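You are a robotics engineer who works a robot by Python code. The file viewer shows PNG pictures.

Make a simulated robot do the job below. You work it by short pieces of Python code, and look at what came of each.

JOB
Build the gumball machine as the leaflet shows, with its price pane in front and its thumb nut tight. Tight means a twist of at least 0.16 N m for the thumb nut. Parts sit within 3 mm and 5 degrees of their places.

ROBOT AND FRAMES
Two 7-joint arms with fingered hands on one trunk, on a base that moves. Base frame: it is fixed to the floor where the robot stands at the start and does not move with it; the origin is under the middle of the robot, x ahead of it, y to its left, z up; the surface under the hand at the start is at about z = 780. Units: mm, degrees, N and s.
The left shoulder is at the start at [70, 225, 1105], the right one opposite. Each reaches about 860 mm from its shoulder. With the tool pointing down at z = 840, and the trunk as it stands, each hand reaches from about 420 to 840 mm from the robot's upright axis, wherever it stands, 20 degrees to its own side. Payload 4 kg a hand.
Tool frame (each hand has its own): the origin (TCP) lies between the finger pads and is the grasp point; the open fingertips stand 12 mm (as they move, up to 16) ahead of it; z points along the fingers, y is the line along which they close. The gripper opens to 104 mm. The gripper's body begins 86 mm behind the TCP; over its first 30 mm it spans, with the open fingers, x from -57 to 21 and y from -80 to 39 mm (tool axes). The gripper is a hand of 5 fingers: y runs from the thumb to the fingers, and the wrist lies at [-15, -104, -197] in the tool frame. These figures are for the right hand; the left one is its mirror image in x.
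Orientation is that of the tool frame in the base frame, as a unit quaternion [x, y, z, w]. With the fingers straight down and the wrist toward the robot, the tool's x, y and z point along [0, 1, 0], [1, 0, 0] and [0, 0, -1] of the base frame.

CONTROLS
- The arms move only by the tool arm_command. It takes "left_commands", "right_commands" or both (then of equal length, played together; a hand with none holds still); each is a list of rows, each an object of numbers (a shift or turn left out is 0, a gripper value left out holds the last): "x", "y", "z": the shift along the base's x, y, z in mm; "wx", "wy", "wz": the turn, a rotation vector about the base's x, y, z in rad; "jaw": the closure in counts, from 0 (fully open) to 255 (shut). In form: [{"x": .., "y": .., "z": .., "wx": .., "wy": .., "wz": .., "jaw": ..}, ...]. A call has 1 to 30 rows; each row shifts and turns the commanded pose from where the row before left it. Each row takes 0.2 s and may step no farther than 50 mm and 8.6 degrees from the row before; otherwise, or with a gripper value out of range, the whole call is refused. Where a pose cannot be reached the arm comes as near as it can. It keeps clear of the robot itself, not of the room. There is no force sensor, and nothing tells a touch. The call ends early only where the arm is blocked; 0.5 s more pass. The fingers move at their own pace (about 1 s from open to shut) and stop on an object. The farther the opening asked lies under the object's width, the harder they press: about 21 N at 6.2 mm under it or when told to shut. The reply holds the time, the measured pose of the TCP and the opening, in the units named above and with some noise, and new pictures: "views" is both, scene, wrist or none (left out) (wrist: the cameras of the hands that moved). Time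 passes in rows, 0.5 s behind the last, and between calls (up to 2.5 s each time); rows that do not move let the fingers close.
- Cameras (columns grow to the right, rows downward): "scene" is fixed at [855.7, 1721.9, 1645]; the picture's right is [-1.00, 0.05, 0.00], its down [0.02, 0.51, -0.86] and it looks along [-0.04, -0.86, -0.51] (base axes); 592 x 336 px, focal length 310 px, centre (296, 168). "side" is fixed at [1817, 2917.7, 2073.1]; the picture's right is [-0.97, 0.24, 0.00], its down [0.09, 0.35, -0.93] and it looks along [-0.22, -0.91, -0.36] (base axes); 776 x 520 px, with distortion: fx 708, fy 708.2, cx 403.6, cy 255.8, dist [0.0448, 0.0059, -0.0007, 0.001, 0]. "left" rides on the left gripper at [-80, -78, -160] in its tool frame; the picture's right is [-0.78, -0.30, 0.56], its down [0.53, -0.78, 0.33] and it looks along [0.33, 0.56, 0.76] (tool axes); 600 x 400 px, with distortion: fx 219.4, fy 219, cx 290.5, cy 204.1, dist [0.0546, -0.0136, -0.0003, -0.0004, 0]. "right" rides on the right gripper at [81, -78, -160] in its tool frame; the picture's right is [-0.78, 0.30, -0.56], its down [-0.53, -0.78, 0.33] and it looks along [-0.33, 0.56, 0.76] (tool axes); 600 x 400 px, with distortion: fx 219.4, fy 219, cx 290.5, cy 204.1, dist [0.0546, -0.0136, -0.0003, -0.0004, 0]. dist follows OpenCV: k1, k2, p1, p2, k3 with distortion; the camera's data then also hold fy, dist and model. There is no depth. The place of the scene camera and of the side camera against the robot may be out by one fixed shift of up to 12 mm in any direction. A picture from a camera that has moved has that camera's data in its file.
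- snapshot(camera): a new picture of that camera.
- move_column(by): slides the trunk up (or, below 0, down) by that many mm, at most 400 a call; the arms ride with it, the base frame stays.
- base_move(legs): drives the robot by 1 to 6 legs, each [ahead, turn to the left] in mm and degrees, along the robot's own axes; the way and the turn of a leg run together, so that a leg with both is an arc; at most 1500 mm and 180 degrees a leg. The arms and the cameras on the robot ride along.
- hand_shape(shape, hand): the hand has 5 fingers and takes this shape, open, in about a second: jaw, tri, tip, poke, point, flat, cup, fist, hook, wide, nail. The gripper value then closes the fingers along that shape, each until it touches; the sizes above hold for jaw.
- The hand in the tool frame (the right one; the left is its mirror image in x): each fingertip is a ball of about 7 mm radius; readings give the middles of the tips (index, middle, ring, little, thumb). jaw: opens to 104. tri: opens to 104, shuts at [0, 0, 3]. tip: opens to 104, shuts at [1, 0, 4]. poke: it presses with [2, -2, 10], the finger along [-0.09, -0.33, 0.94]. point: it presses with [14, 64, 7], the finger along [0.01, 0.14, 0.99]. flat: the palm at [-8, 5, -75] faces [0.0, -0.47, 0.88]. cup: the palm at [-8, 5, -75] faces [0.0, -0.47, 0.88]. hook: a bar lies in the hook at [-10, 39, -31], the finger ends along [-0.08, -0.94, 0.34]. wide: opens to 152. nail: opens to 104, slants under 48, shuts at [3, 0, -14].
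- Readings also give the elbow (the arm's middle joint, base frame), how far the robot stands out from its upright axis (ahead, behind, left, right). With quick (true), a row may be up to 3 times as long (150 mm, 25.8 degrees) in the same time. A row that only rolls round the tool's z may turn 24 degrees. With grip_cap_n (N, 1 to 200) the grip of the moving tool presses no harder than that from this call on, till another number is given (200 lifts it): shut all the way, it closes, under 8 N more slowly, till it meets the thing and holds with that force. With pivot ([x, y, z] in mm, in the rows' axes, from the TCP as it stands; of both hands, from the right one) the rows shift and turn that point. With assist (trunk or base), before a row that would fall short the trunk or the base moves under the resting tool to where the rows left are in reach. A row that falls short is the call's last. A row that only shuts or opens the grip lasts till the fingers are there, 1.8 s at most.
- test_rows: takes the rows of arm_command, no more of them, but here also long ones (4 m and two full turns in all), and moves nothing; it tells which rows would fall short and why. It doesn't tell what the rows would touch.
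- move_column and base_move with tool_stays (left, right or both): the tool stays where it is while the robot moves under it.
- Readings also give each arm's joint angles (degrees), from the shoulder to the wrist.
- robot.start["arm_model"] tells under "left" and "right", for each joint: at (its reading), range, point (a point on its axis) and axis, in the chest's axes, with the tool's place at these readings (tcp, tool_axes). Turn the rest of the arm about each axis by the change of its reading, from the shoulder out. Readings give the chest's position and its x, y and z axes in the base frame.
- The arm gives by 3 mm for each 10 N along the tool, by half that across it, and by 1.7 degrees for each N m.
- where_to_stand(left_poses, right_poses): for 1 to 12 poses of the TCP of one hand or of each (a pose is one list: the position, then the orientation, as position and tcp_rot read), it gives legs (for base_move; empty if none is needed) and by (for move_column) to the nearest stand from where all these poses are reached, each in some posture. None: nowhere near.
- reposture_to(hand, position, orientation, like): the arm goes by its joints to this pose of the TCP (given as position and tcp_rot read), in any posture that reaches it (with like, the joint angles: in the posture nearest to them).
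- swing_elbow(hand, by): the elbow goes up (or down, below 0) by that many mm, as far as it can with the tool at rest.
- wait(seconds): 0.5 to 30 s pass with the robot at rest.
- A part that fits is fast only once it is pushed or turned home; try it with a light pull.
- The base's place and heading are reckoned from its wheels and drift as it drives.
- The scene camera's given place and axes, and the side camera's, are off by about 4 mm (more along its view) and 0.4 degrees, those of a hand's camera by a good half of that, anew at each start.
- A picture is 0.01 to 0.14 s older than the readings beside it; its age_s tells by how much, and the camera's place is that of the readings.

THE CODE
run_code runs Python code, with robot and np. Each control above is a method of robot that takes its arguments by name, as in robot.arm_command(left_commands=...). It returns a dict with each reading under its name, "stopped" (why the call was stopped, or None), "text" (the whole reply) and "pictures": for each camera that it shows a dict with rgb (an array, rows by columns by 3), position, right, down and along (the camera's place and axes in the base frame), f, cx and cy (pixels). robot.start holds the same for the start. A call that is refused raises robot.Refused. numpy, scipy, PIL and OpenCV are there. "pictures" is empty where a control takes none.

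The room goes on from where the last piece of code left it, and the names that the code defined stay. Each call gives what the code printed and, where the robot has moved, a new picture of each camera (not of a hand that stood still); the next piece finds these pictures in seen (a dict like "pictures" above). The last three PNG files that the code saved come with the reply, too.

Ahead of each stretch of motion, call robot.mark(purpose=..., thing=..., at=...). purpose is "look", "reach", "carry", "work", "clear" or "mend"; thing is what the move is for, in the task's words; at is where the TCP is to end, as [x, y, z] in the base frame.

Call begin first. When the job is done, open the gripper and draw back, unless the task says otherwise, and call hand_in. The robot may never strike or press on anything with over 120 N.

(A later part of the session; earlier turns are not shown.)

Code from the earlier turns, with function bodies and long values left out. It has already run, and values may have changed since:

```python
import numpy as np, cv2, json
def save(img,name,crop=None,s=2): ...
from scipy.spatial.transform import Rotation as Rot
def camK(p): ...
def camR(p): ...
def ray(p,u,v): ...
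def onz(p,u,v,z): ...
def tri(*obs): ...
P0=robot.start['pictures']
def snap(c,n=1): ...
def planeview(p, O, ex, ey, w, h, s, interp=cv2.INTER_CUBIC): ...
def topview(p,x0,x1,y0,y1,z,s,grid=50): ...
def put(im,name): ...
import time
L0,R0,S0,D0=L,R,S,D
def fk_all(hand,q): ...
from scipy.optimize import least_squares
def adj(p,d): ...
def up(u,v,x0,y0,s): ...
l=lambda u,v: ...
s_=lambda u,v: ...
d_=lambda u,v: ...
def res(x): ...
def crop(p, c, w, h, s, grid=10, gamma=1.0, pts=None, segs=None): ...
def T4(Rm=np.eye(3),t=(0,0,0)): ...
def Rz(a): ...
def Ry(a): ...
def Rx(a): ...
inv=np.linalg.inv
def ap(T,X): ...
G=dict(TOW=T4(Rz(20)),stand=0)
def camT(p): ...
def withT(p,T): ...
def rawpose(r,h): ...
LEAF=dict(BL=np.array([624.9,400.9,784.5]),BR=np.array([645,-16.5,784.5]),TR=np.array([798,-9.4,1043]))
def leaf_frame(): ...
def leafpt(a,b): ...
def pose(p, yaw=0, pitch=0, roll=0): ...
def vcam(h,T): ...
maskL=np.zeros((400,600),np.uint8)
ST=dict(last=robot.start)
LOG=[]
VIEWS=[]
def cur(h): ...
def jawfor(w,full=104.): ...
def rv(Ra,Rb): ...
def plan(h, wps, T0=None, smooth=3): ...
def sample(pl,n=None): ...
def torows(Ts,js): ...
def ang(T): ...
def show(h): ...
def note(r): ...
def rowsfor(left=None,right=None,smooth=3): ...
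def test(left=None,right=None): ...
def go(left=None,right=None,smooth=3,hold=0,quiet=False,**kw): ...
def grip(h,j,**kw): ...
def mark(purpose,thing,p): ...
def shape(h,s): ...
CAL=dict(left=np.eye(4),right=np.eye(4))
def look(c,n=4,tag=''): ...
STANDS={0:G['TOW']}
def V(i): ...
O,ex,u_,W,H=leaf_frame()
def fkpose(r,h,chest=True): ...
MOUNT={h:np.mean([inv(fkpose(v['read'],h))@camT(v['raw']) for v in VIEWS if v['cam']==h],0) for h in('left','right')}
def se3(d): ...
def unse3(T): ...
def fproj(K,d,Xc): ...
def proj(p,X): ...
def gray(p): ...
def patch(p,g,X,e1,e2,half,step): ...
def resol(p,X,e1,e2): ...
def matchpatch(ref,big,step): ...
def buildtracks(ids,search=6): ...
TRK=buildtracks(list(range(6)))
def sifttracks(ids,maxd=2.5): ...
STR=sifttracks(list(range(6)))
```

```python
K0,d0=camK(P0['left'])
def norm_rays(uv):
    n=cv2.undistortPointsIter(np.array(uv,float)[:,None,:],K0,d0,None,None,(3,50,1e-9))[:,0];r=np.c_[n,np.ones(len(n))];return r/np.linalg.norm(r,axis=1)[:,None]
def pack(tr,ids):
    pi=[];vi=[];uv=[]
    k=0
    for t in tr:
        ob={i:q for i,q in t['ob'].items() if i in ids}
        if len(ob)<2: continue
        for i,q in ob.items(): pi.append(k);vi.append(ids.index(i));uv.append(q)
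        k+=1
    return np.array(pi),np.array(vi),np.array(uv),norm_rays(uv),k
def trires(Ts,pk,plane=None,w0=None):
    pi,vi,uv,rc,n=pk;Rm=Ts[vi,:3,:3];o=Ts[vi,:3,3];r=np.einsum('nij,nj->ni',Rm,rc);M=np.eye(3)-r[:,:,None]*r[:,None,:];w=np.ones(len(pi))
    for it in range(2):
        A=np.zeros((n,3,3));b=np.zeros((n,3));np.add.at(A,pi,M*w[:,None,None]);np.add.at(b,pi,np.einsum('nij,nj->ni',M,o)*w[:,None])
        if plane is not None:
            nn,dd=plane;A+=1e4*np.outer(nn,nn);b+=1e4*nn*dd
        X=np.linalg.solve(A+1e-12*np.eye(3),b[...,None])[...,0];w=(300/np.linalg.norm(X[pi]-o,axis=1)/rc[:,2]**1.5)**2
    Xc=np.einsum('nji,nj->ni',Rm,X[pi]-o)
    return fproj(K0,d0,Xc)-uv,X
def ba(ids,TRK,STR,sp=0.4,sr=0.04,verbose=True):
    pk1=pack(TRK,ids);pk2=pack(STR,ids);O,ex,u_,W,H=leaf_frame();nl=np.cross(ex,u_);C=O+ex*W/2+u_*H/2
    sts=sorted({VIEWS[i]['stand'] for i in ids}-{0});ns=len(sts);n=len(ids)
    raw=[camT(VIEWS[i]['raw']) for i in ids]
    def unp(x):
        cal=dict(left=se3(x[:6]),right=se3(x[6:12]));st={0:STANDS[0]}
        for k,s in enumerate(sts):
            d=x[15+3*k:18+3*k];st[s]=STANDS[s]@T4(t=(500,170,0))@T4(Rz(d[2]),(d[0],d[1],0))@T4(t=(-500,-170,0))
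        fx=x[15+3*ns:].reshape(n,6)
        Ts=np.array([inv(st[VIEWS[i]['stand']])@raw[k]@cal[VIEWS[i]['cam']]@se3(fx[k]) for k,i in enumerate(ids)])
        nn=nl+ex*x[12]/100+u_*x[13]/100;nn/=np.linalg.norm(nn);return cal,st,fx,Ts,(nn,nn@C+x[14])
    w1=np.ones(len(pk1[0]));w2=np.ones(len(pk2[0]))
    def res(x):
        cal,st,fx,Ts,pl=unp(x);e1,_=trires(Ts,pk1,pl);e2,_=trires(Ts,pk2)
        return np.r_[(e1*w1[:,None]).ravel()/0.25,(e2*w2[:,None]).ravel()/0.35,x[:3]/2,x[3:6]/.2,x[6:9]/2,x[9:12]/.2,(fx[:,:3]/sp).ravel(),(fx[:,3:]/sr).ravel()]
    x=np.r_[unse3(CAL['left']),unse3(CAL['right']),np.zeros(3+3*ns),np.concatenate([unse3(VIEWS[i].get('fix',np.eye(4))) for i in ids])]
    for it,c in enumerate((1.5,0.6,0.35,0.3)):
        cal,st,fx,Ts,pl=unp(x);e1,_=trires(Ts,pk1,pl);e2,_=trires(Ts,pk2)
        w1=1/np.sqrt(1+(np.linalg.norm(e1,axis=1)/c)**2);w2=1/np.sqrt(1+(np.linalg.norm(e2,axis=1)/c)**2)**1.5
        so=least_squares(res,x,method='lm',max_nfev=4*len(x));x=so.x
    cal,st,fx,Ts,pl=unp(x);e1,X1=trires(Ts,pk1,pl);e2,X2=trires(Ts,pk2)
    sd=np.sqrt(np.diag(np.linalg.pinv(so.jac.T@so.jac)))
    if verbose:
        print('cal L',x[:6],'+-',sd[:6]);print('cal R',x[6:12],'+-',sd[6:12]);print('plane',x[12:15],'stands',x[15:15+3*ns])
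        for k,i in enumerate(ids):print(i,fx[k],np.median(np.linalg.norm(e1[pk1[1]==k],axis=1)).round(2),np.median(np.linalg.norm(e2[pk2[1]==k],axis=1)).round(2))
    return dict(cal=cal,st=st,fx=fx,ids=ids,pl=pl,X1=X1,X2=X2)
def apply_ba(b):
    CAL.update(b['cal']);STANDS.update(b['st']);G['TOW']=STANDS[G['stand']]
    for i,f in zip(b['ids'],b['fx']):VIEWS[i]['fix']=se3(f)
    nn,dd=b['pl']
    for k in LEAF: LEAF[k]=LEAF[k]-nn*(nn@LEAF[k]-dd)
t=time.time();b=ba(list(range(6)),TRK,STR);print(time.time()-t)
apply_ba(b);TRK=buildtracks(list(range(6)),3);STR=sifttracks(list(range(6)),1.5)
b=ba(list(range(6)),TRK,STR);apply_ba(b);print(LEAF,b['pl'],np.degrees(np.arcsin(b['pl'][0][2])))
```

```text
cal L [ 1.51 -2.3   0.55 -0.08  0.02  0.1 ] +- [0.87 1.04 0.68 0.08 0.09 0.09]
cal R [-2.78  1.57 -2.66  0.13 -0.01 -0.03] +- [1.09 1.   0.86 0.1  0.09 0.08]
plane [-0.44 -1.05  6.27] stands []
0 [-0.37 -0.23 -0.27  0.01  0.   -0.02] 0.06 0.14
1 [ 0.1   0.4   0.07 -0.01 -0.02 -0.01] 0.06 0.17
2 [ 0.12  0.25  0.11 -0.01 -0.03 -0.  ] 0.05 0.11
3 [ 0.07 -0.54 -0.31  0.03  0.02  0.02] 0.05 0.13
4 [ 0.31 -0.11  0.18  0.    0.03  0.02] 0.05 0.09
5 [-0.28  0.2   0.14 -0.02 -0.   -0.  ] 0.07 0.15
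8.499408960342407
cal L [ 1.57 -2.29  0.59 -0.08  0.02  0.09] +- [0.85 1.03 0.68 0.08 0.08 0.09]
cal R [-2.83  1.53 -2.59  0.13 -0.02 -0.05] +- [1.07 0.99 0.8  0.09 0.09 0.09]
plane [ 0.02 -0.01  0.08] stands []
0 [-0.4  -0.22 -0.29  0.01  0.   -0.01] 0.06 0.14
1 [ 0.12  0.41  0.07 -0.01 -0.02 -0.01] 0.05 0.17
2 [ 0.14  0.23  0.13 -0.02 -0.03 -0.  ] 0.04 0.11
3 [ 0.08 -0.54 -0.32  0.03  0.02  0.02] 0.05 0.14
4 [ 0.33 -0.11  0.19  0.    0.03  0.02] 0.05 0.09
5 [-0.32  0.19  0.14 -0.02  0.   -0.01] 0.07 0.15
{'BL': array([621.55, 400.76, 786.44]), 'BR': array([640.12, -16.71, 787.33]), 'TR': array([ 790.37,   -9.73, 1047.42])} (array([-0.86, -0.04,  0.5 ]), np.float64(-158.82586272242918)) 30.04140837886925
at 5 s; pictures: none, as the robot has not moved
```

```python
from scipy.ndimage import map_coordinates
class Mdl:
    def __init__(s): s.P=[];s.Tg=[];s.rs=[];s.kind=[];s.eid=[];s.occ=[];s.n=0;s.T=np.eye(4);s.tags=[]
    def add(s,P,Tg,rs=0.,kind=0,tag=''):
        P=ap(s.T,P);Tg=np.broadcast_to(Tg,P.shape)@s.T[:3,:3].T
        s.P.append(P);s.Tg.append(Tg);s.rs.append(np.full(len(P),rs,float));s.kind.append(np.full(len(P),kind));s.eid.append(np.full(len(P),s.n));s.n+=1;s.tags.append(tag)
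    def seg(s,a,b,n=10,kind=0,rs=0.,tag='',m=0.08):
        a=np.array(a,float);b=np.array(b,float);t=np.linspace(m,1-m,n)[:,None];s.add(a+(b-a)*t,(b-a)/max(np.linalg.norm(b-a),1e-6),rs,kind,tag)
    def rect(s,x0,x1,y0,y1,z,n=10,kind=0,tag=''):
        c=[(x0,y0,z),(x1,y0,z),(x1,y1,z),(x0,y1,z)]
        for i in range(4):s.seg(c[i],c[(i+1)%4],n,kind,tag=tag)
    def solid(s,x0,x1,y0,y1,z0,z1): s.occ.append(('b',inv(s.T),np.array([x0,y0,z0],float),np.array([x1,y1,z1],float)))
    def box(s,x0,x1,y0,y1,z0,z1,n=10,nz=6,bottom=True,solid=True,tag=''):
        s.rect(x0,x1,y0,y1,z1,n,tag=tag+'top')
        if bottom:s.rect(x0,x1,y0,y1,z0,n,tag=tag+'bot')
        if nz:
            for x in(x0,x1):
                for y in(y0,y1):s.seg((x,y,z0),(x,y,z1),nz,tag=tag+'vert')
        if solid:s.solid(x0,x1,y0,y1,z0,z1)
    def circ(s,c,r,n=24,kind=0,tag='',a0=0,a1=360):
        a=np.radians(np.linspace(a0,a1,n,endpoint=False));s.add(np.array(c,float)+r*np.c_[np.cos(a),np.sin(a),0*a],np.c_[-np.sin(a),np.cos(a),0*a],0,kind,tag)
    def sil(s,a,b,r,n=10,tag=''):
        s.seg(a,b,n,rs=r,tag=tag);s.seg(a,b,n,rs=-r,tag=tag)
    def cyl(s,x,y,r,z0,z1): s.occ.append(('c',inv(s.T),np.array([x,y,r]),np.array([z0,z1])))
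    def fin(s):
        for k in('P','Tg','rs','kind','eid'):setattr(s,k,np.concatenate(getattr(s,k)))
        return s
    def pts(s,o):
        v=s.P-o;n=np.cross(s.Tg,v);dn=np.linalg.norm(n,axis=1)[:,None]+1e-9;n=n/dn
        w=np.cross(n,s.Tg);k=np.clip(s.rs[:,None]/dn,-.9,.9)
        return s.P+s.rs[:,None]*(n*np.sqrt(1-k*k)-w*k)
    def vis(s,o):
        X=s.pts(o);ok=np.ones(len(X),bool);ts=None
        for ty,Ti,a,b in s.occ:
            Xl=ap(Ti,X);d=ap(Ti,o)-Xl;d/=np.linalg.norm(d,axis=1)[:,None];d=np.where(np.abs(d)<1e-9,1e-9,d)
            if ty=='b':
                t1=(a+.15-Xl)/d;t2=(b-.15-Xl)/d;lo=np.minimum(t1,t2).max(1);hi=np.maximum(t1,t2).min(1)
            else:
                q=Xl[:,:2]-a[:2];A=(d[:,:2]**2).sum(1);Bq=(q*d[:,:2]).sum(1);Cq=(q*q).sum(1)-(a[2]-.2)**2;di=Bq*Bq-A*Cq;sq=np.sqrt(np.maximum(di,0))
                t1=(b[0]+.15-Xl[:,2])/d[:,2];t2=(b[1]-.15-Xl[:,2])/d[:,2]
                lo=np.maximum((-Bq-sq)/A,np.minimum(t1,t2));hi=np.where(di>0,np.minimum((-Bq+sq)/A,np.maximum(t1,t2)),-1e9)
            ok&=~((hi>lo)&(hi>0))
        return ok
def objT(p): return T4(Rz(p.get('yaw',0))@Ry(p.get('ry',0))@Rx(p.get('rx',0)),(p['x'],p['y'],p['z']))
BODYPOLY=dict(right=[(343,166),(357,158),(383,166),(415,187),(450,213),(497,252),(530,246),(600,254),(600,400),(437,400),(433,346),(405,320),(375,272),(350,283),(325,300),(303,305),(294,282),(303,262),(322,233),(357,215),(344,190)],
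 left=[(239,172),(225,163),(200,170),(170,190),(130,220),(92,260),(55,260),(0,266),(0,400),(150,400),(153,352),(180,328),(211,280),(235,290),(262,308),(280,312),(291,290),(282,270),(262,240),(225,222),(238,196)])
def handmask(v):
    m=np.zeros(v['rgb'].shape[:2],np.uint8);w=VIEWS[v['id']]
    if w['cam'] not in BODYPOLY: return m
    h=w['cam'];cv2.fillPoly(m,[np.array(BODYPOLY[h])],1);c=withT(v,MOUNT[h]@CAL[h]);tp=w['tips']
    for k in range(5):
        q=proj(c,tp[k])[0];r=219*9/((tp[k]-c['position'])@c['along']);base=((352,178) if k<4 else (325,275)) if h=='right' else ((232,184) if k<4 else (258,280))
        cv2.line(m,tuple(int(t) for t in q),base,1,int(2*r+2))
    return m
def measure(m,v,r,thr=4,excl=None,gam=1.0):
    o=v['position'];X=m.pts(o);q=proj(v,X);tq=proj(v,X+m.Tg*0.5)-q;ln=np.linalg.norm(tq,axis=1);tq=tq/(ln[:,None]+1e-9);nq=np.c_[-tq[:,1],tq[:,0]]
    Hh,Ww=v['rgb'].shape[:2];ok=m.vis(o)&((X-o)@v['along']>30)&(q[:,0]>4)&(q[:,1]>4)&(q[:,0]<Ww-5)&(q[:,1]<Hh-5)&(ln>0.04)
    hm=v['mask'] if 'mask' in v else handmask(v);qi=np.clip(q.round().astype(int),0,[Ww-1,Hh-1]);ok&=hm[qi[:,1],qi[:,0]]==0
    if excl: ok&=~np.isin(m.eid,[i for i,t in enumerate(m.tags) if any(t.startswith(e) for e in excl)])
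    idx=np.where(ok)[0];ss=np.arange(-r-1.5,r+1.51,.25)
    if len(idx)==0: return idx,q[idx],nq[idx],np.zeros(0)
    img=v['rgb'].astype(np.float32);prof=0
    for tt in(-1,0,1):
        c=(q[idx,None,:]+nq[idx,None,:]*ss[None,:,None]+tq[idx,None,:]*tt).astype(np.float32)
        prof=prof+cv2.remap(img,c[...,0],c[...,1],cv2.INTER_CUBIC)/3
    from scipy.ndimage import gaussian_filter1d as gf
    g=np.linalg.norm(gf(prof,2,axis=1,order=1,mode='nearest'),axis=2)*4
    g2=-gf(prof.mean(2),3,axis=1,order=2,mode='nearest')*16*1.7;kd=m.kind[idx][:,None]
    g=np.where(kd==1,g2,np.where(kd==2,-g2,g))
    pk=np.zeros_like(g,bool);pk[:,1:-1]=(g[:,1:-1]>=g[:,:-2])&(g[:,1:-1]>g[:,2:]);pk&=(np.abs(ss)<=r)&(g>thr)
    sc=np.where(pk,np.sqrt(np.maximum(g,0))*np.exp(-.5*(ss/(0.8*r))**2),0);j=np.clip(sc.argmax(1),1,len(ss)-2);k=np.arange(len(j));good=sc[k,j]>0
    a,b_,c=g[k,j-1],g[k,j],g[k,j+1];off=ss[j]+.25*(a-c)/(2*(a-2*b_+c)-1e-9)
    return idx[good],(q[idx]+nq[idx]*off[:,None])[good],nq[idx][good],np.clip(b_[good]/15,0.25,1)
def efit(fn,p,free,views,rs=(3,2,1.2,1.0),prior={},pts=None,excl=None,thr=4,verbose=True):
    # pts: list of (view, fn(p)->3D point, (u,v), sigma)
    p=dict(p);p00=dict(p);free=free.split() if isinstance(free,str) else free
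    for r in rs:
        m=fn(p);ms=[measure(m,v,r,thr,excl.get(v['id'],excl.get('all')) if isinstance(excl,dict) else excl) for v in views] if r else []
        def res(x):
            pp={**p,**dict(zip(free,x))};o=[]
            if ms:
                m=fn(pp)
                for v,(idx,q,n,w) in zip(views,ms):
                    if len(idx):o.append(((proj(v,m.pts(v['position'])[idx])-q)*n).sum(1)*w/0.3)
            for v,f,uv,sg in pts or []: o.append((proj(v,f(pp))[0]-uv)/sg)
            o.append([(pp[k]-(s[0] if isinstance(s,tuple) else p00[k]))/(s[1] if isinstance(s,tuple) else s) for k,s in prior.items()])
            o.append([(pp[k]-p[k])/30 for k in free])
            return np.concatenate(o)
        so=least_squares(res,[p[k] for k in free],loss='cauchy' if r else 'linear',f_scale=max(1,r*.8),x_scale=1.0,diff_step=None,max_nfev=25);p.update(zip(free,map(float,so.x)))
    if verbose:
        sd=np.sqrt(np.diag(np.linalg.pinv(so.jac.T@so.jac)))
        print(' '.join(f'{k}={p[k]:.2f}({s:.2f})' for k,s in zip(free,sd)))
        m=fn(p);print('   n/medres:',[(v['id'],len(i),round(float(np.median(np.abs(((proj(v,m.pts(v['position'])[i])-q)*n).sum(1)))),2)) for v,(i,q,n,w) in zip(views,ms) if len(i)])
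    return p
def over(v,m,size=700,pad=12,gamma=.8,c=None,w=None,grid=10,pts=None,draw=True):
    o=v['position'];X=m.pts(o);ok=m.vis(o)&((X-o)@v['along']>30);q=proj(v,X);Hh,Ww=v['rgb'].shape[:2]
    ok&=(q[:,0]>0)&(q[:,1]>0)&(q[:,0]<Ww)&(q[:,1]<Hh)
    if c is None:
        if not ok.any(): return np.zeros((size,size,3),np.uint8)
        lo=q[ok].min(0);hi=q[ok].max(0);c=(lo+hi)/2;w=int((hi-lo).max()+2*pad)
    w+=w%2;s=size/w;x0=int(round(c[0]-w/2));y0=int(round(c[1]-w/2))
    im=crop(v,c,w,w,s,grid=grid if w<130 else (20 if w<260 else 50) if grid else 0,gamma=gamma,pts=pts);im=cv2.copyMakeBorder(im,0,size-im.shape[0],0,size-im.shape[1],0)
    if draw:
        for a in q[ok]: cv2.circle(im,tuple(int(round(t*16)) for t in((a-[x0,y0])*s+(s-1)/2)),22,(0,255,0),-1,cv2.LINE_AA,4)
    cv2.putText(im,'v%s'%v.get('id'),(size-50,size-8),0,.6,(255,255,0),2)
    return im
def sheet(ims,name='a.png',cols=2):
    h=max(i.shape[0] for i in ims);w=max(i.shape[1] for i in ims);ims=[cv2.copyMakeBorder(i,0,h-i.shape[0],0,w-i.shape[1],0) for i in ims]
    while len(ims)%cols:ims.append(0*ims[0])
    put(np.vstack([np.hstack(ims[i:i+cols]) for i in range(0,len(ims),cols)]),name)
def m_box(p):
    m=Mdl();m.T=objT(p);a,b,h,t=p['a']/2,p['b']/2,p['h'],p['t']
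    m.box(-a,a,-b,b,0,h,10,5,solid=False);m.solid(-a,a,-b,b,0,h-.5)
    return m.fin()
BOX=dict(x=630,y=-79,z=785,yaw=0,a=68,b=27,h=38,t=2)
sheet([over(V(i),m_box(BOX)) for i in(0,1,3,5)])
def m_base(p):
    m=Mdl();m.T=objT(p);a=p['a']/2   # z = top of the plate
    m.box(-a,a,-a,a,-p['t'],0,14,0)
    m.rect(p['bx']-p['ba']/2,p['bx']+p['ba']/2,p['by']-p['bb']/2,p['by']+p['bb']/2,p['ph'],8,1,'pock')
    m.rect(p['cx']-p['ca']/2,p['cx']+p['ca']/2,-p['cb']/2,p['cb']/2,p['ph'],6,1,'pock')
    m.sil((0,0,40),(0,0,p['rh']-20),p['rr'],20,'rod');m.cyl(0,0,p['rr'],0,p['rh'])
    return m.fin()
BASE=dict(x=494,y=171,z=796,yaw=0,a=156,t=10,bx=5,by=-39,ba=75,bb=33.5,cx=-30.5,ca=43,cb=37.5,ph=2,rh=272,rr=4)
sheet([over(V(i),m_base(BASE)) for i in(0,1,2,3)],'b.png')
```

```text
at 5 s; pictures: a.png, b.png
```

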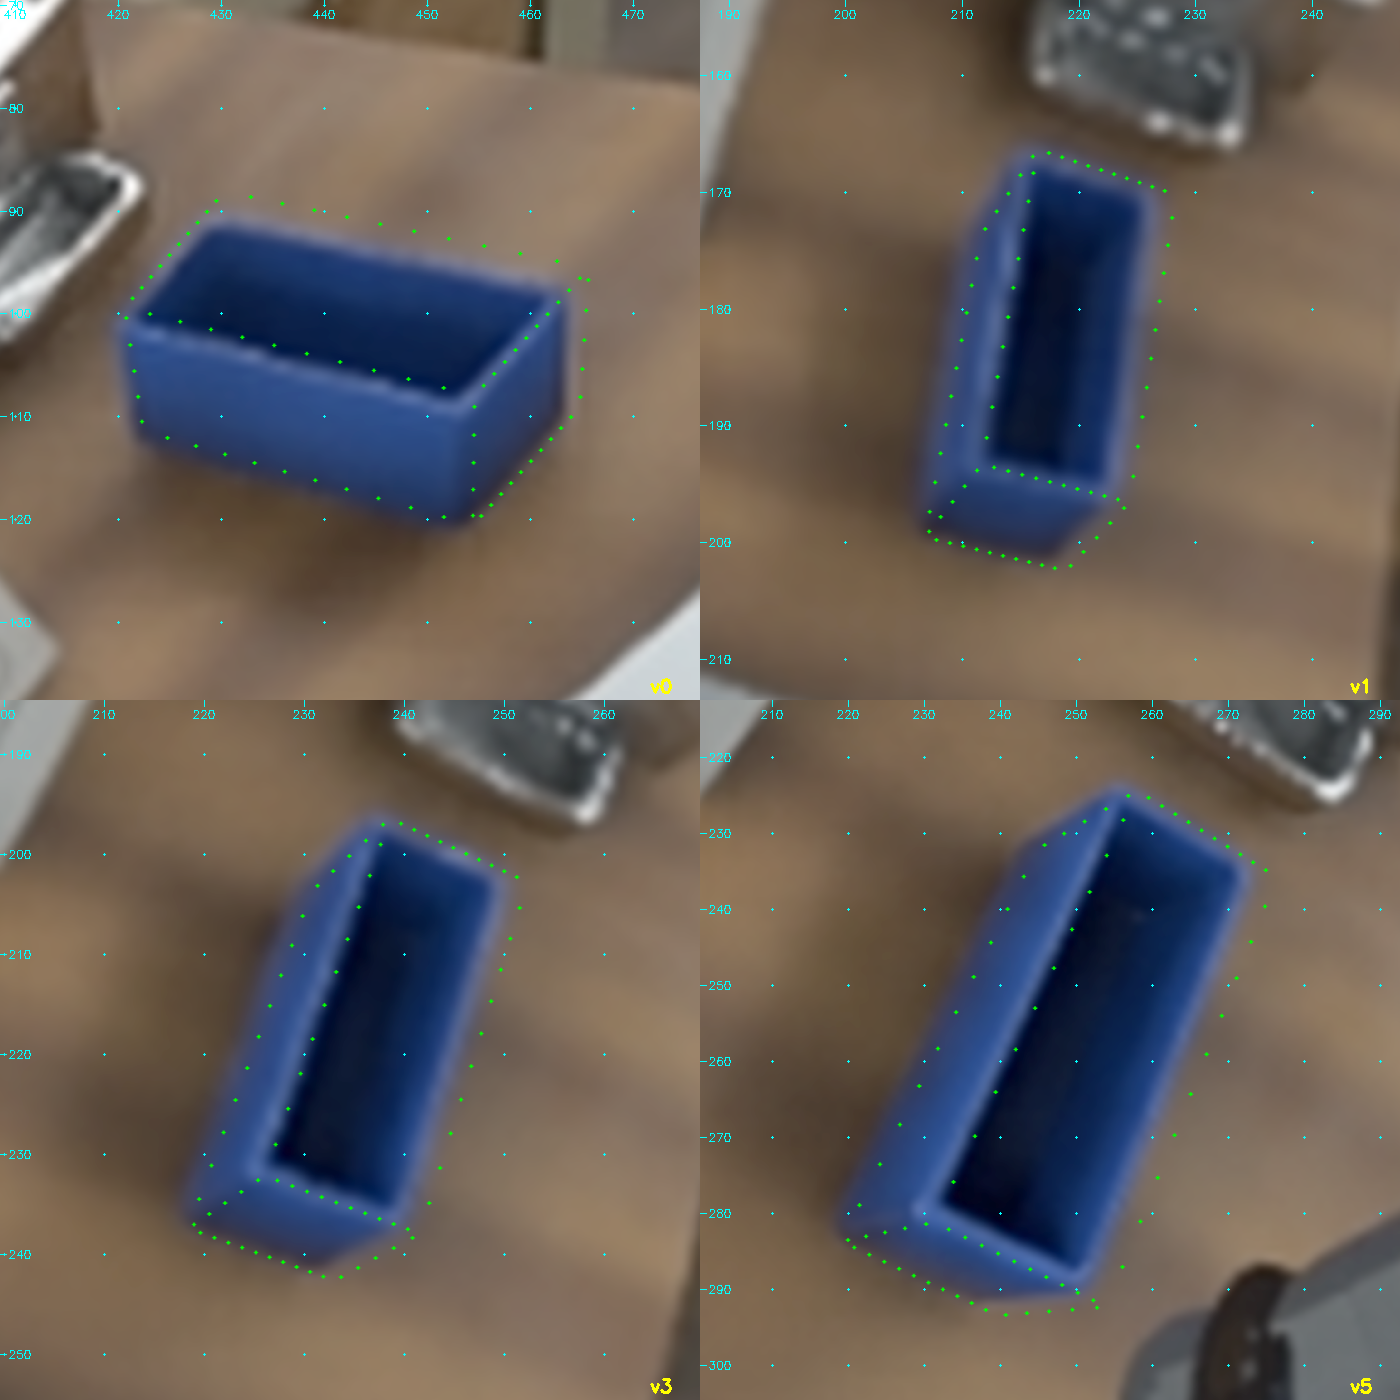

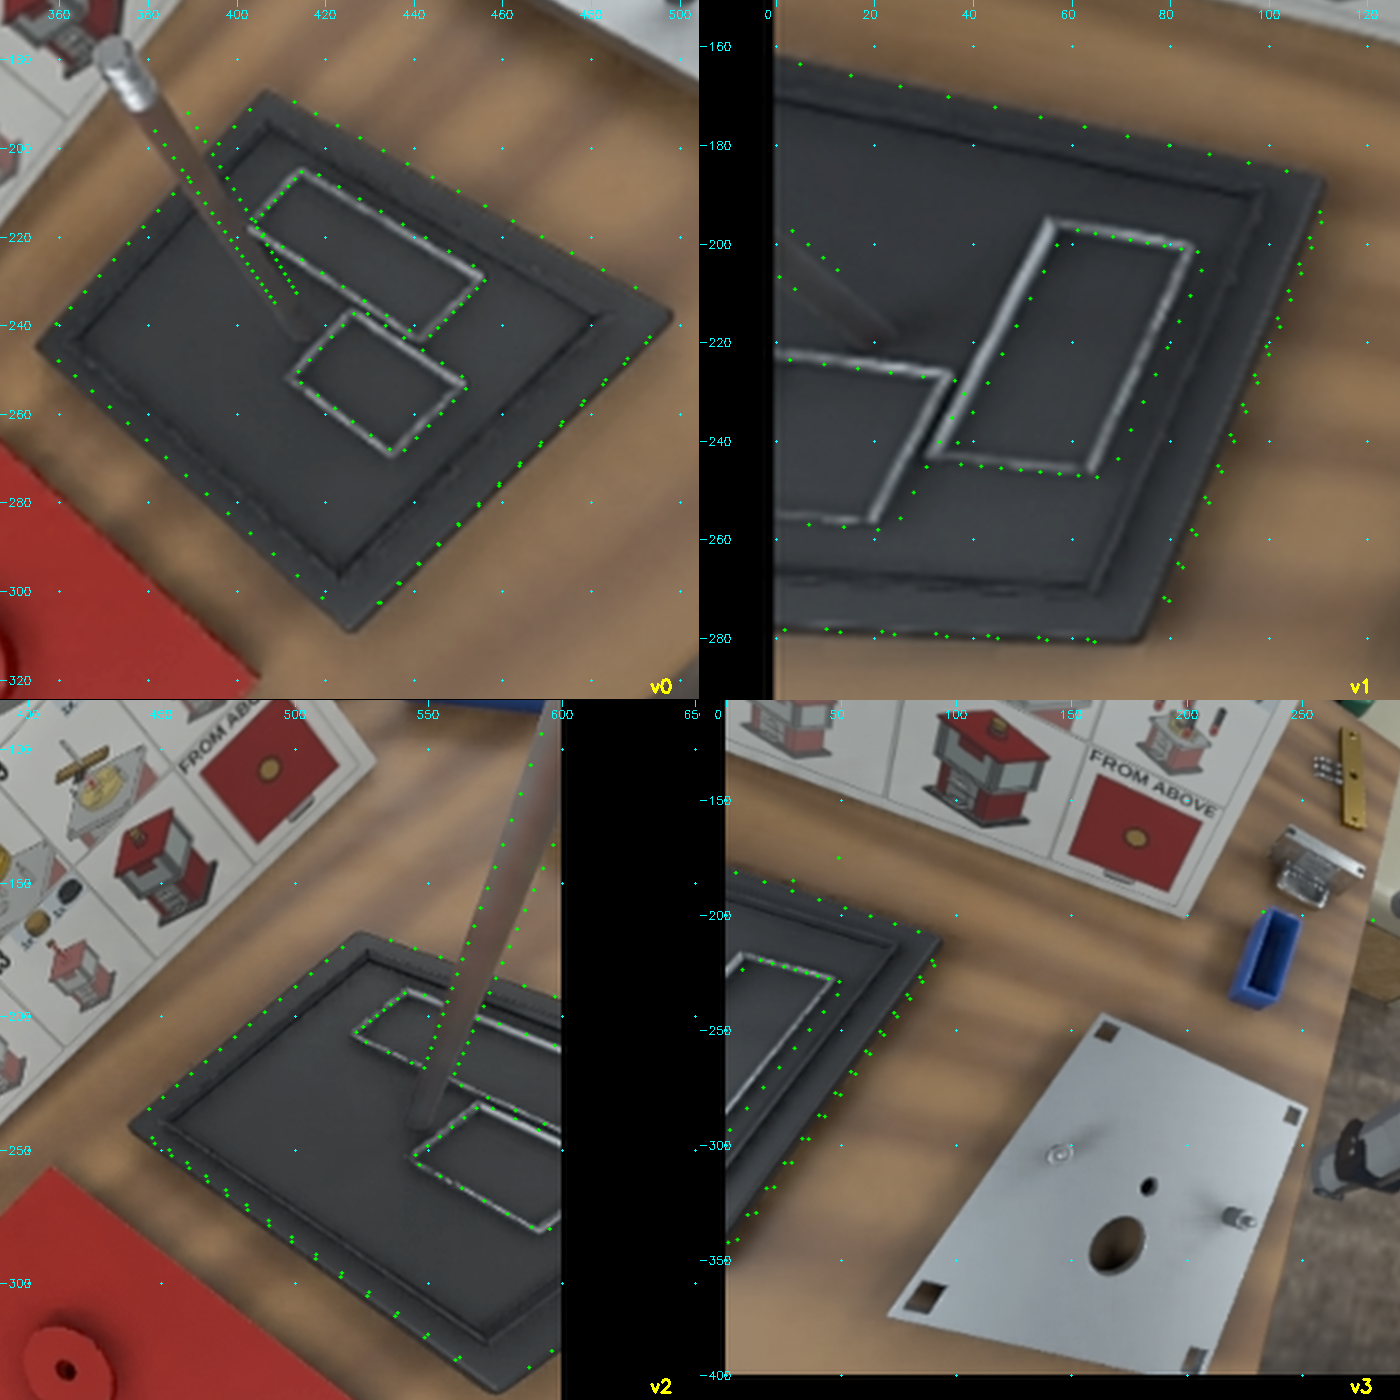

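```python
vs=[V(i) for i in(0,1,2,3,4,5)]
BASE.update(y=173,z=797)
BASE=efit(m_base,BASE,'x y z yaw a t bx by ba bb cx ca cb ph rr',vs,rs=(3,2.5,1.5,1),prior=dict(t=3,ph=2,rr=1))
def silonly(m,v):
    pass
def chroma(v,w):
    q=dict(v);x=v['rgb'].astype(np.float32);g=(x@np.array(w,np.float32));q['rgb']=np.repeat(g[...,None],3,2);return q
BOX.update(x=630.5,y=-76.5,z=784)
BOX=efit(m_box,BOX,'x y z yaw a b h',[chroma(V(i),(-1,0,1)) for i in(0,1,3,5)],rs=(2,1.5,1),thr=9)
sheet([over(V(i),m_box(BOX)) for i in(0,1,3,5)])
sheet([over(V(i),m_base(BASE)) for i in(0,1,2)],'b.png')
```

```text
code17:59: RuntimeWarning: invalid value encountered in cast
  hm=v['mask'] if 'mask' in v else handmask(v);qi=np.clip(q.round().astype(int),0,[Ww-1,Hh-1]);ok&=hm[qi[:,1],qi[:,0]]==0
x=493.66(0.05) y=173.65(0.04) z=799.50(0.22) yaw=0.05(0.05) a=157.74(0.10) t=13.52(0.55) bx=5.46(0.11) by=-38.87(0.08) ba=73.65(0.17) bb=31.74(0.12) cx=-29.47(0.12) ca=42.02(0.22) cb=35.80(0.17) ph=4.13(0.28) rr=4.05(0.05)
   n/medres: [(0, 163, 0.13), (1, 98, 0.15), (2, 115, 0.16), (3, 48, 0.07), (4, 10, 0.24), (5, 1, 0.3)]
x=631.80(0.23) y=-77.18(0.19) z=780.55(0.69) yaw=0.79(0.24) a=66.05(0.17) b=25.44(0.18) h=40.57(0.45)
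   n/medres: [(0, 68, 0.22), (1, 65, 0.2), (3, 67, 0.13), (5, 66, 0.29)]
at 5 s; pictures: a.png, b.png
```

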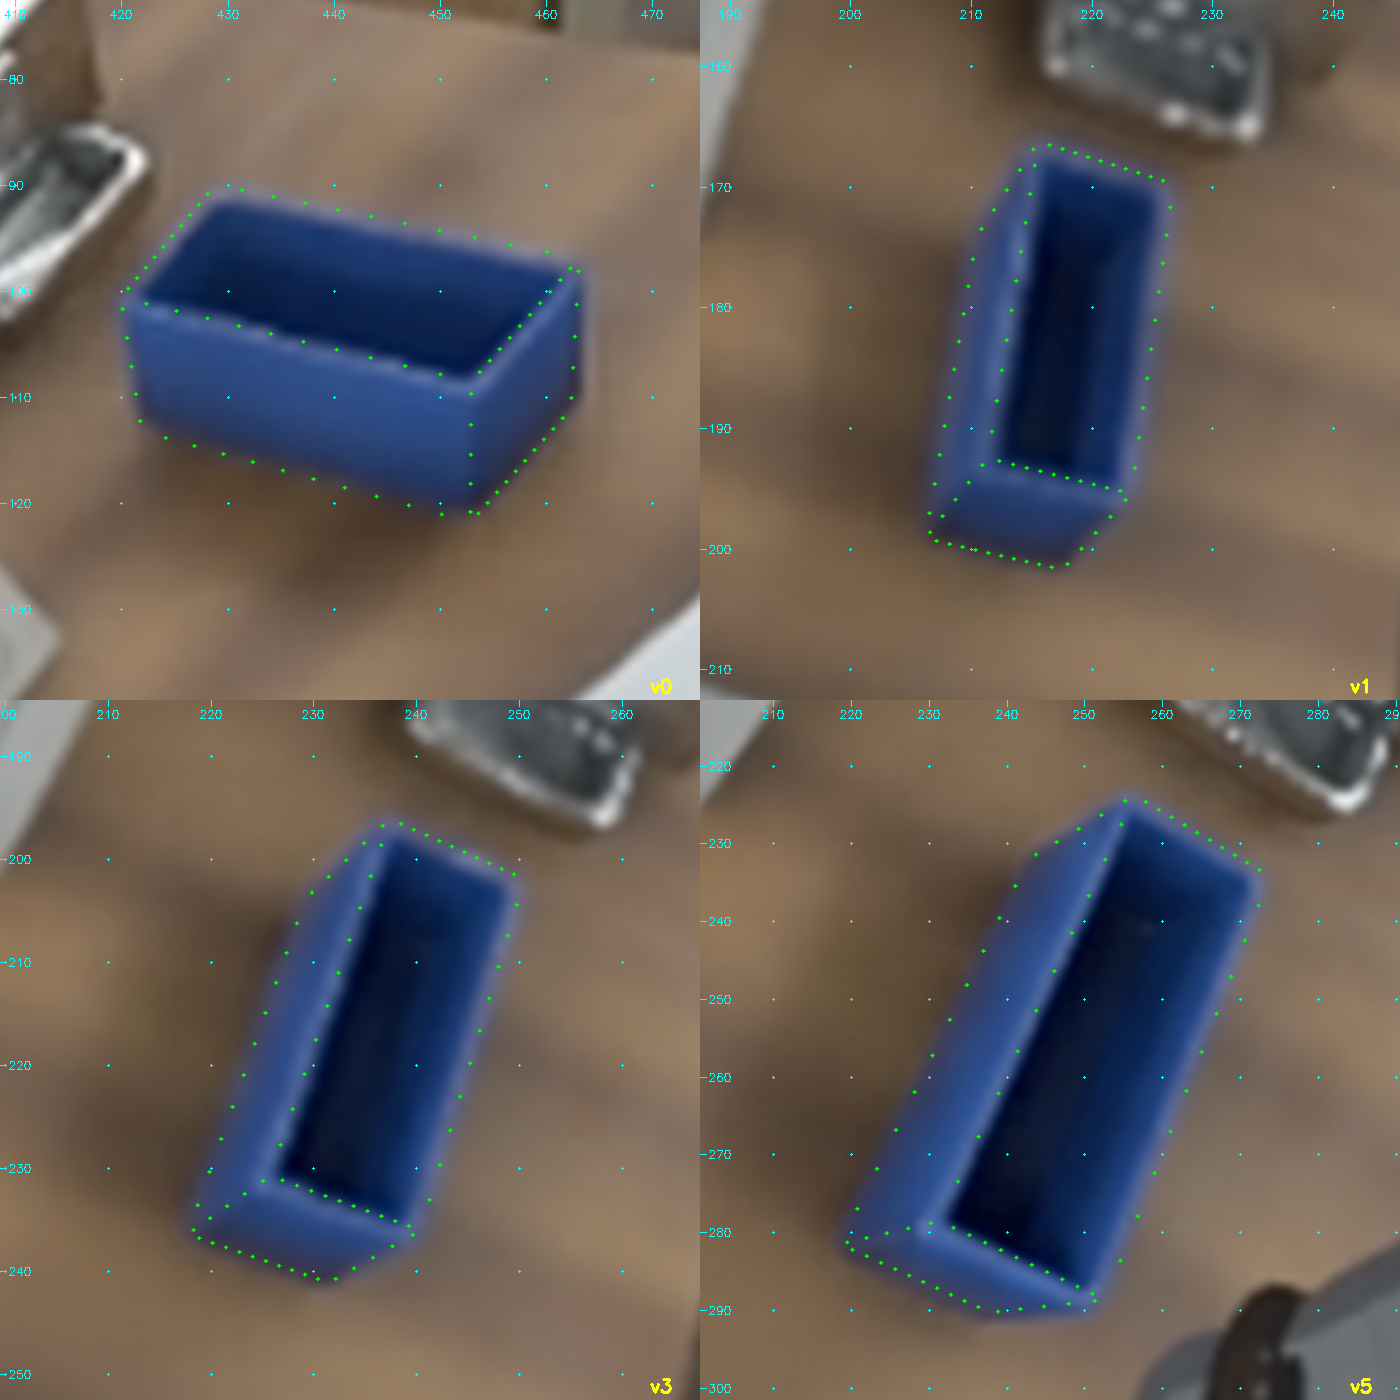

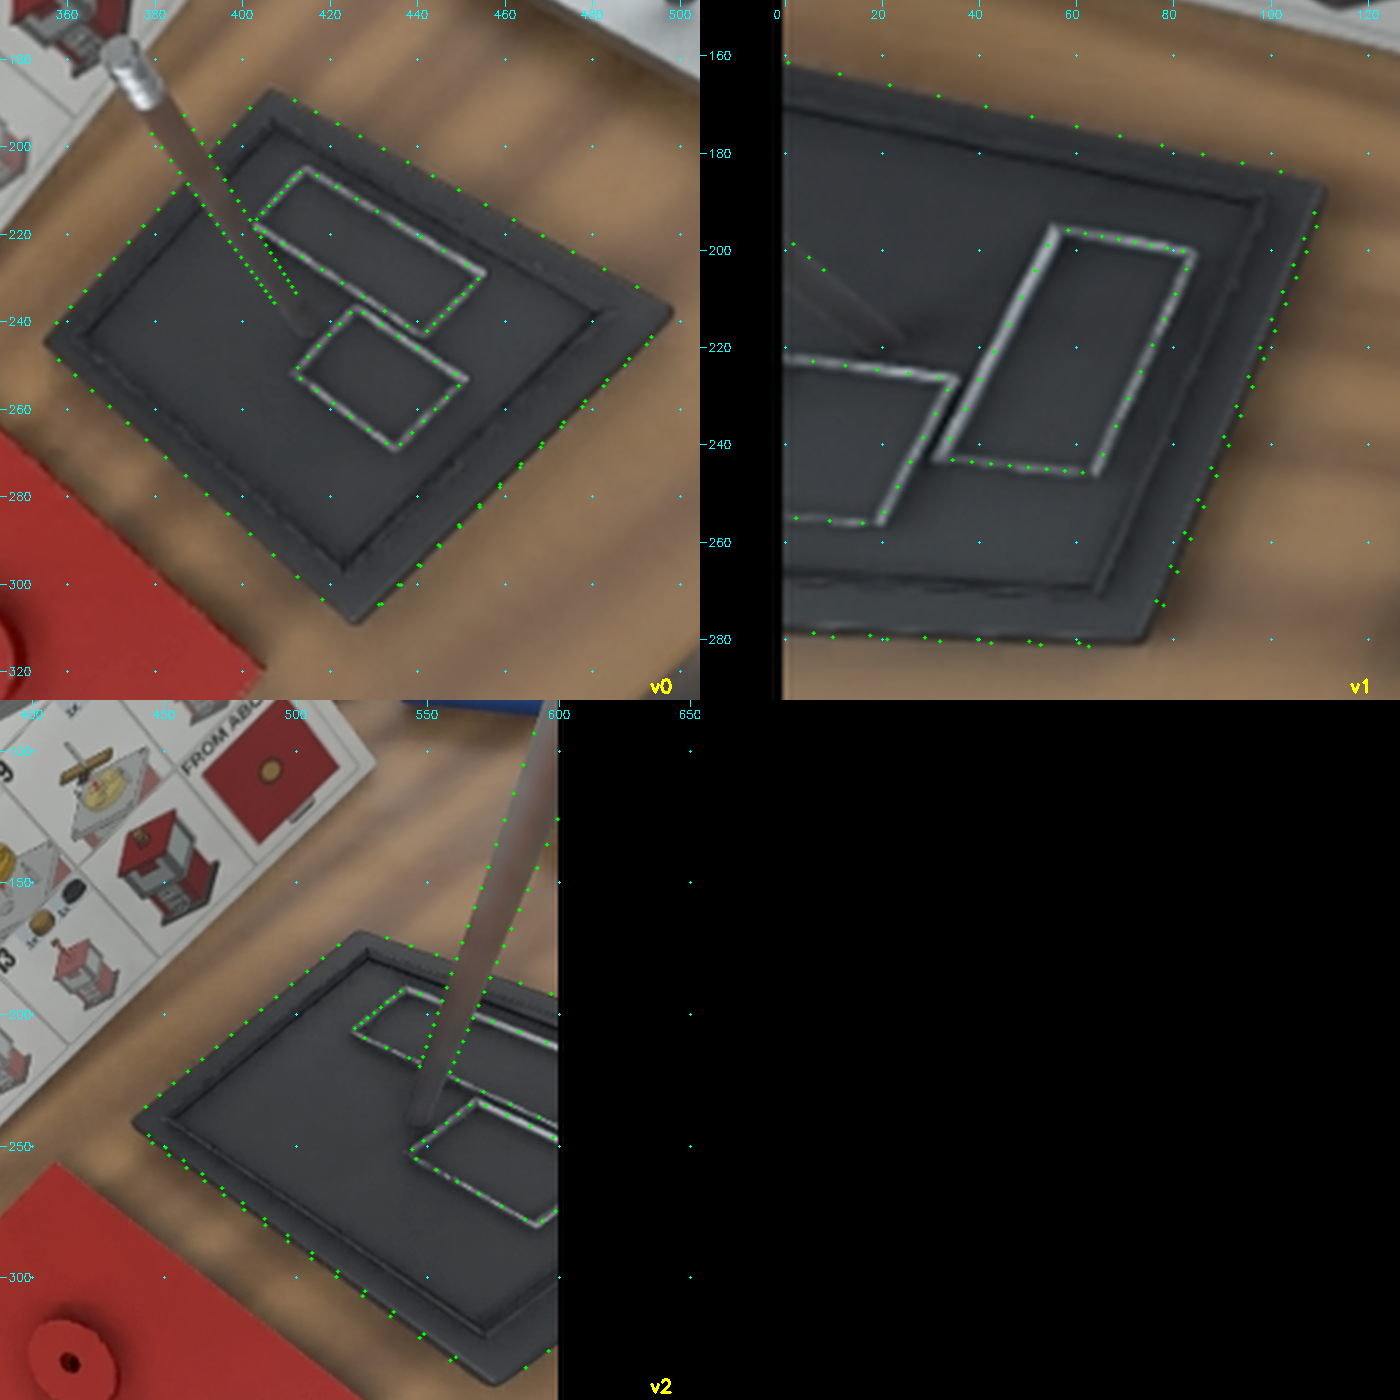

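```python
def meanT(Ts,w=None):
    w=np.ones(len(Ts)) if w is None else np.array(w,float);M=np.tensordot(w/w.sum(),np.array(Ts),1);U,_,Vt=np.linalg.svd(M[:3,:3]);return T4(U@Vt,M[:3,3])
_cc={}
def curraw(h):
    r=ST['last'];key=(h,len(LOG))
    if key not in _cc:
        c=camT(robot.snapshot(camera=h)['pictures'][h])@inv(MOUNT[h])
        _cc[key]=meanT([c,fkpose(r,h),rawpose(r,h)],[.55,.35,.1])
    return _cc[key]
def cur(h): return inv(G['TOW'])@curraw(h)
_look=look
def look(c,n=4,tag=''):
    v=_look(c,n,tag);w=VIEWS[-1];w['read']=ST['last'];w['best']={h:curraw(h) for h in('left','right')}
    if c in CAL: w['fix']=inv(camT(w['raw'])@CAL[c])@w['best'][c]@MOUNT[c]@CAL[c]
    return V(w['id'])
def tcpof(v):
    h=VIEWS[v['id']]['cam'];return camT(v)@inv(MOUNT[h]@CAL[h])
Tg=pose([631.8,-77.2,811],0.8)
mark('reach','coin box',Tg)
go(right=[(pose([631.8,-77.2,850],0.8),25,None),(Tg,15,None)])
v6=look('right',4,'box pregrasp')
c=withT(v6,MOUNT['right']@CAL['right'])
tp=VIEWS[-1]['tips']
def tipsegs(v,T,tips,r=7):
    out=[]
    for t in ap(T,tips):
        d=t-v['position'];d/=np.linalg.norm(d);a=np.cross(d,[0,0,1.]);a/=np.linalg.norm(a);b=np.cross(d,a);w=np.linspace(0,2*np.pi,25)[:,None];out.append(t+r*(a*np.cos(w)+b*np.sin(w)))
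    return out
put(crop(v6,(290,250),180,180,7,grid=20,gamma=.7,segs=tipsegs(v6,tcpof(v6),tp[[0,1,4]])),'a.png')
sheet([over(v6,m_box(BOX))],'b.png',1)
```

```text
right W [630.91 -77.59 811.16] ypr [ 0.6  -0.41  0.04] w 87.4 q [80.1, -3.7, -92.7, 63.2, -127.9, 60.5, -123.5] elbow [ 305.8  -304.77 1049.  ]
   err [-0.89 -0.39  0.16] [ 0.04  0.41 -0.2 ] rows 7
view 6 right box pregrasp
at 6 s; pictures: scene, right, side, a.png, b.png
```

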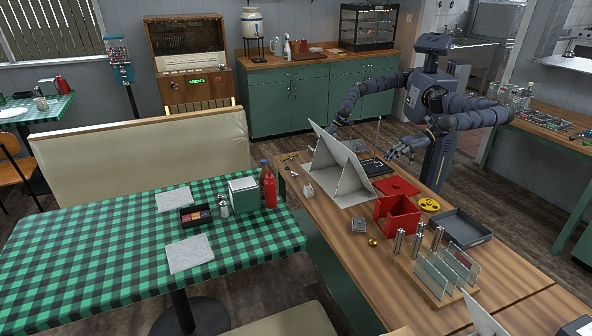

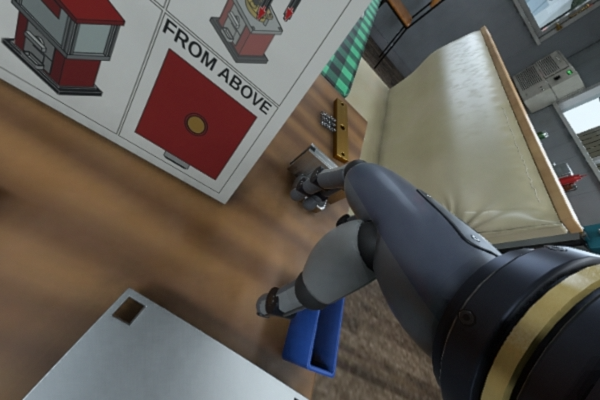

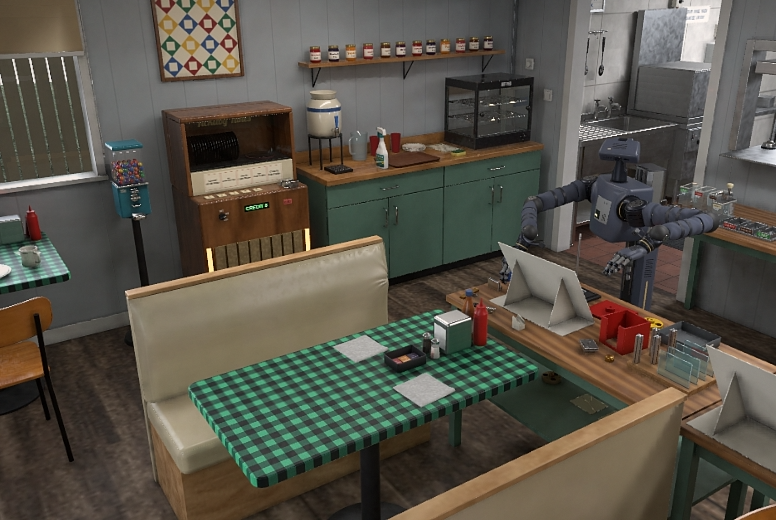

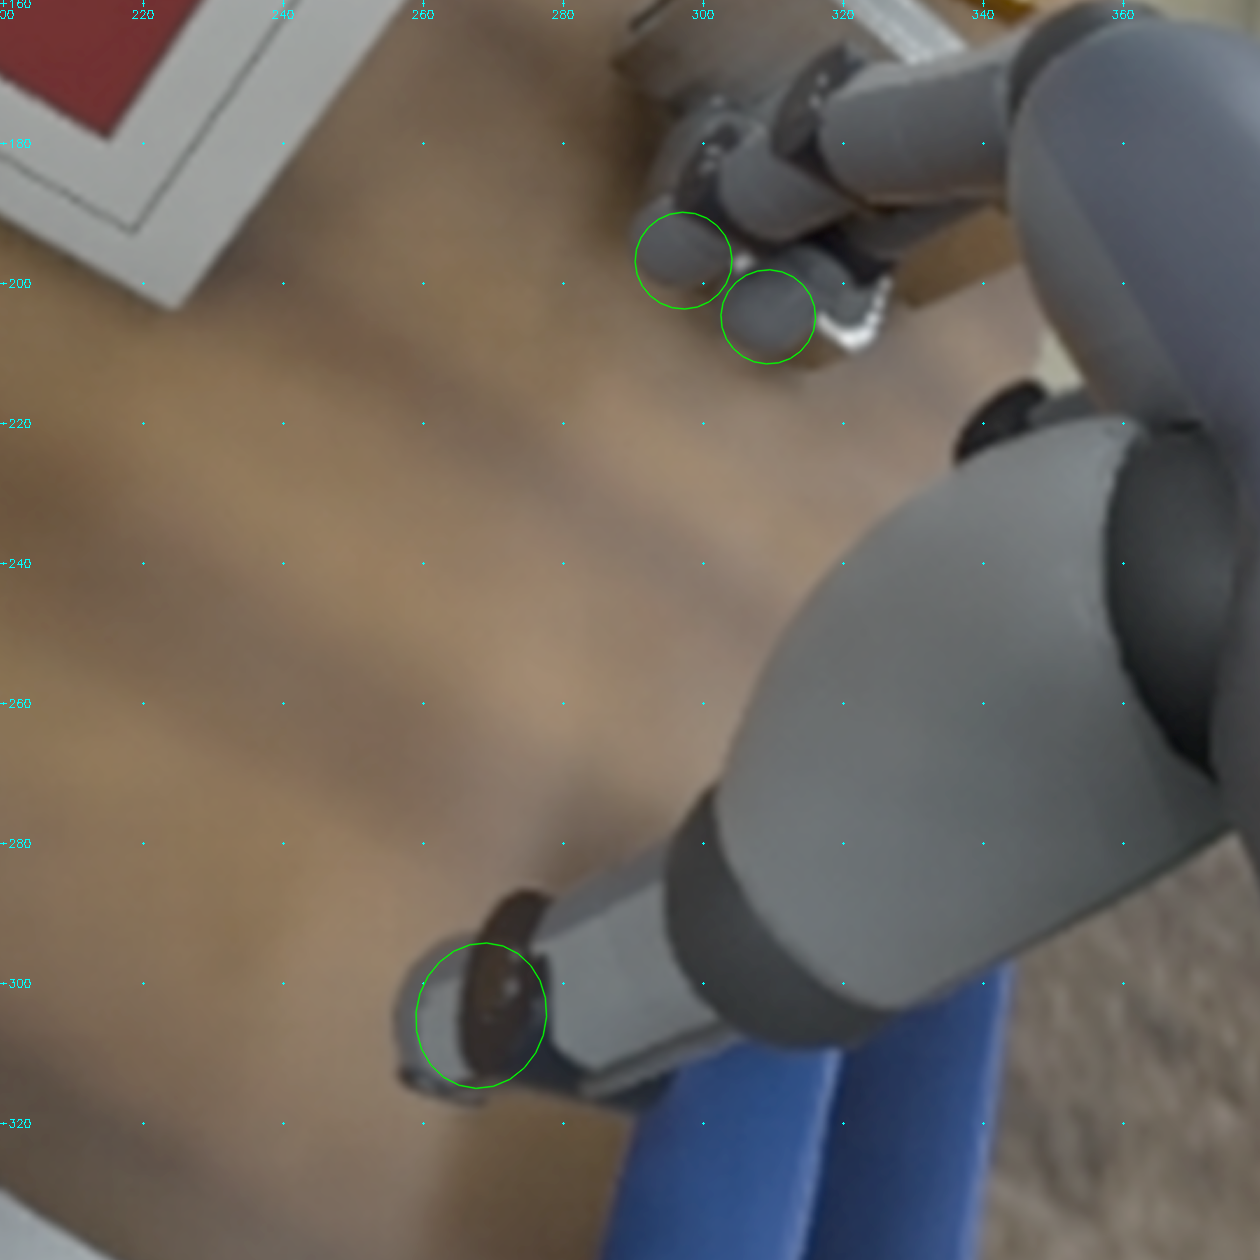

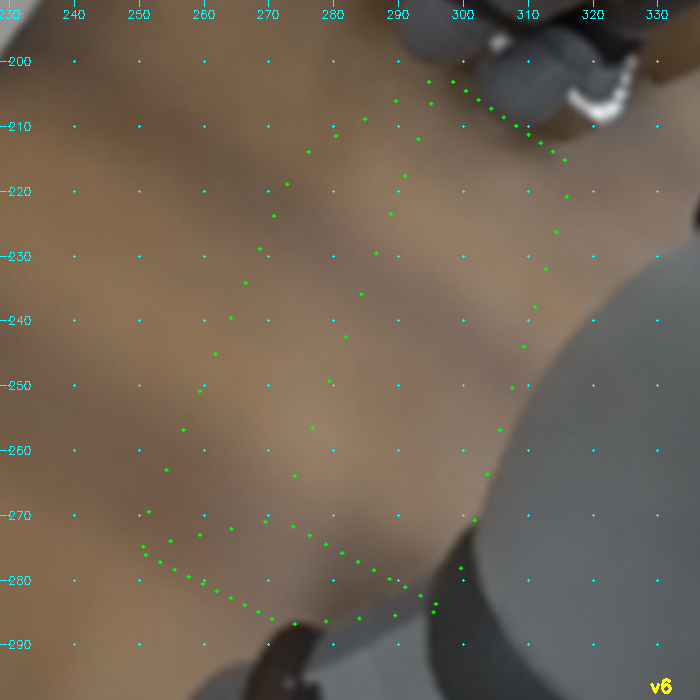

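```python
print(onz(v6,283,358,780.5),onz(v6,310,362,820.5),onz(v6,334,377,820.5),onz(v6,343,298,820.5))
print(LOG[-1]['text'])
rows,n=rowsfor(right=[(pose([631.8,-77.2,850],0.8),25,None),(Tg,15,None)]);print(rows)
sheet([crop(v6,(310,330),140,140,6,grid=20,gamma=.7),crop(look('left',4),(300,200),600,400,1.5,grid=0)],'a.png')
S1=snap('scene',4);D1=snap('side',4)
sheet([crop(S1,(315,150),90,70,9,grid=0),crop(D1,(500,280),90,70,9,grid=0),crop(S0,(315,150),90,70,9,grid=0),crop(D0,(500,280),90,70,9,grid=0)],'b.png')
```

```text
[ 552.81 -122.52  780.5 ] [ 556.2  -118.43  820.5 ] [ 553.8  -142.78  820.5 ] [ 608.66 -139.04  820.5 ]
time_s: 6.4
left_position: [407.6, 649.6, 1009.3]
left_tcp_rot: [0.648, 0.741, 0.131, 0.115]
left_gripper_width: 103.9
left_shape: jaw
left_fingertips: [[-6.3, 58.0, 3.0], [11.1, 60.0, 3.9], [27.4, 60.6, -0.2], [43.4, 57.1, -19.6], [-0.3, -58.8, 1.3]]
left_joint angles: [70.4, 115.9, -70.1, 96.9, 112.9, -35.3, -17.1]
left_elbow: [-48.9, 529.9, 1155.0]
right_position: [619.8, 143.6, 809.8]
right_tcp_rot: [0.569, 0.822, -0.003, -0.002]
right_gripper_width: 87.4
right_shape: tri
right_fingertips: [[8.2, 50.4, 3.8], [-8.1, 51.3, 4.1], [-24.3, -6.8, -55.3], [-37.3, -7.8, -62.3], [0.0, -51.6, 2.8]]
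right_joint angles: [80.1, -3.7, -92.7, 63.2, -127.9, 60.5, -123.5]
right_elbow: [391.6, -181.8, 1049.0]
right joints allow a turn about the tool's z of: [40.0, -30.0]
trunk travel left (down, up): [-600.0, 340.0]
robot x, y, heading: [0.0, 3.1, 0.1]
stands out: [696.0, 270.0, 711.0, 308.0]
chest position: [-0.8, -0.1, 1102.6]
chest axes: [[1.0, 0.0, -0.0001], [0.0, 1.0, -0.0003], [0.0001, 0.0003, 1.0]]
{'right': [{'x': 0.09858629469116506, 'y': 0.09431094293678129, 'z': 5.4383537294775115, 'wx': 0.00025746400245777877, 'wy': -0.0009752206146040407, 'wz': 0.0004787013709885312, 'jaw': 39}, {'x': 0.27498981795817545, 'y': 0.26306444633992826, 'z': 15.075199337010188, 'wx': 0.0007181524594458448, 'wy': -0.0027202136073178817, 'wz': 0.0013352568267168967, 'jaw': 39}, {'x': 0.25465028648144, 'y': 0.2436069710542967, 'z': 10.01575279494534, 'wx': 0.0006650345275375012, 'wy': -0.002519013821298692, 'wz': 0.0012364949548208145, 'jaw': 39}, {'x': 0.07592838154059697, 'y': 0.07263562629255085, 'z': -5.760356757322028, 'wx': 0.0001982915084104717, 'wy': -0.0007510873941864281, 'wz': 0.00036868228577728547, 'jaw': 39}, {'x': 0.0, 'y': 0.0, 'z': -12.462693920232253, 'wx': 0.0, 'wy': 0.0, 'wz': 0.0, 'jaw': 39}, {'x': 0.0, 'y': 0.0, 'z': -9.198655036362082, 'wx': 0.0, 'wy': 0.0, 'wz': 0.0, 'jaw': 39}, {'x': 0.0, 'y': 0.0, 'z': -3.2640388838702843, 'wx': 0.0, 'wy': 0.0, 'wz': 0.0, 'jaw': 39}]}
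view 7 left
at 6 s; pictures: a.png, b.png
```

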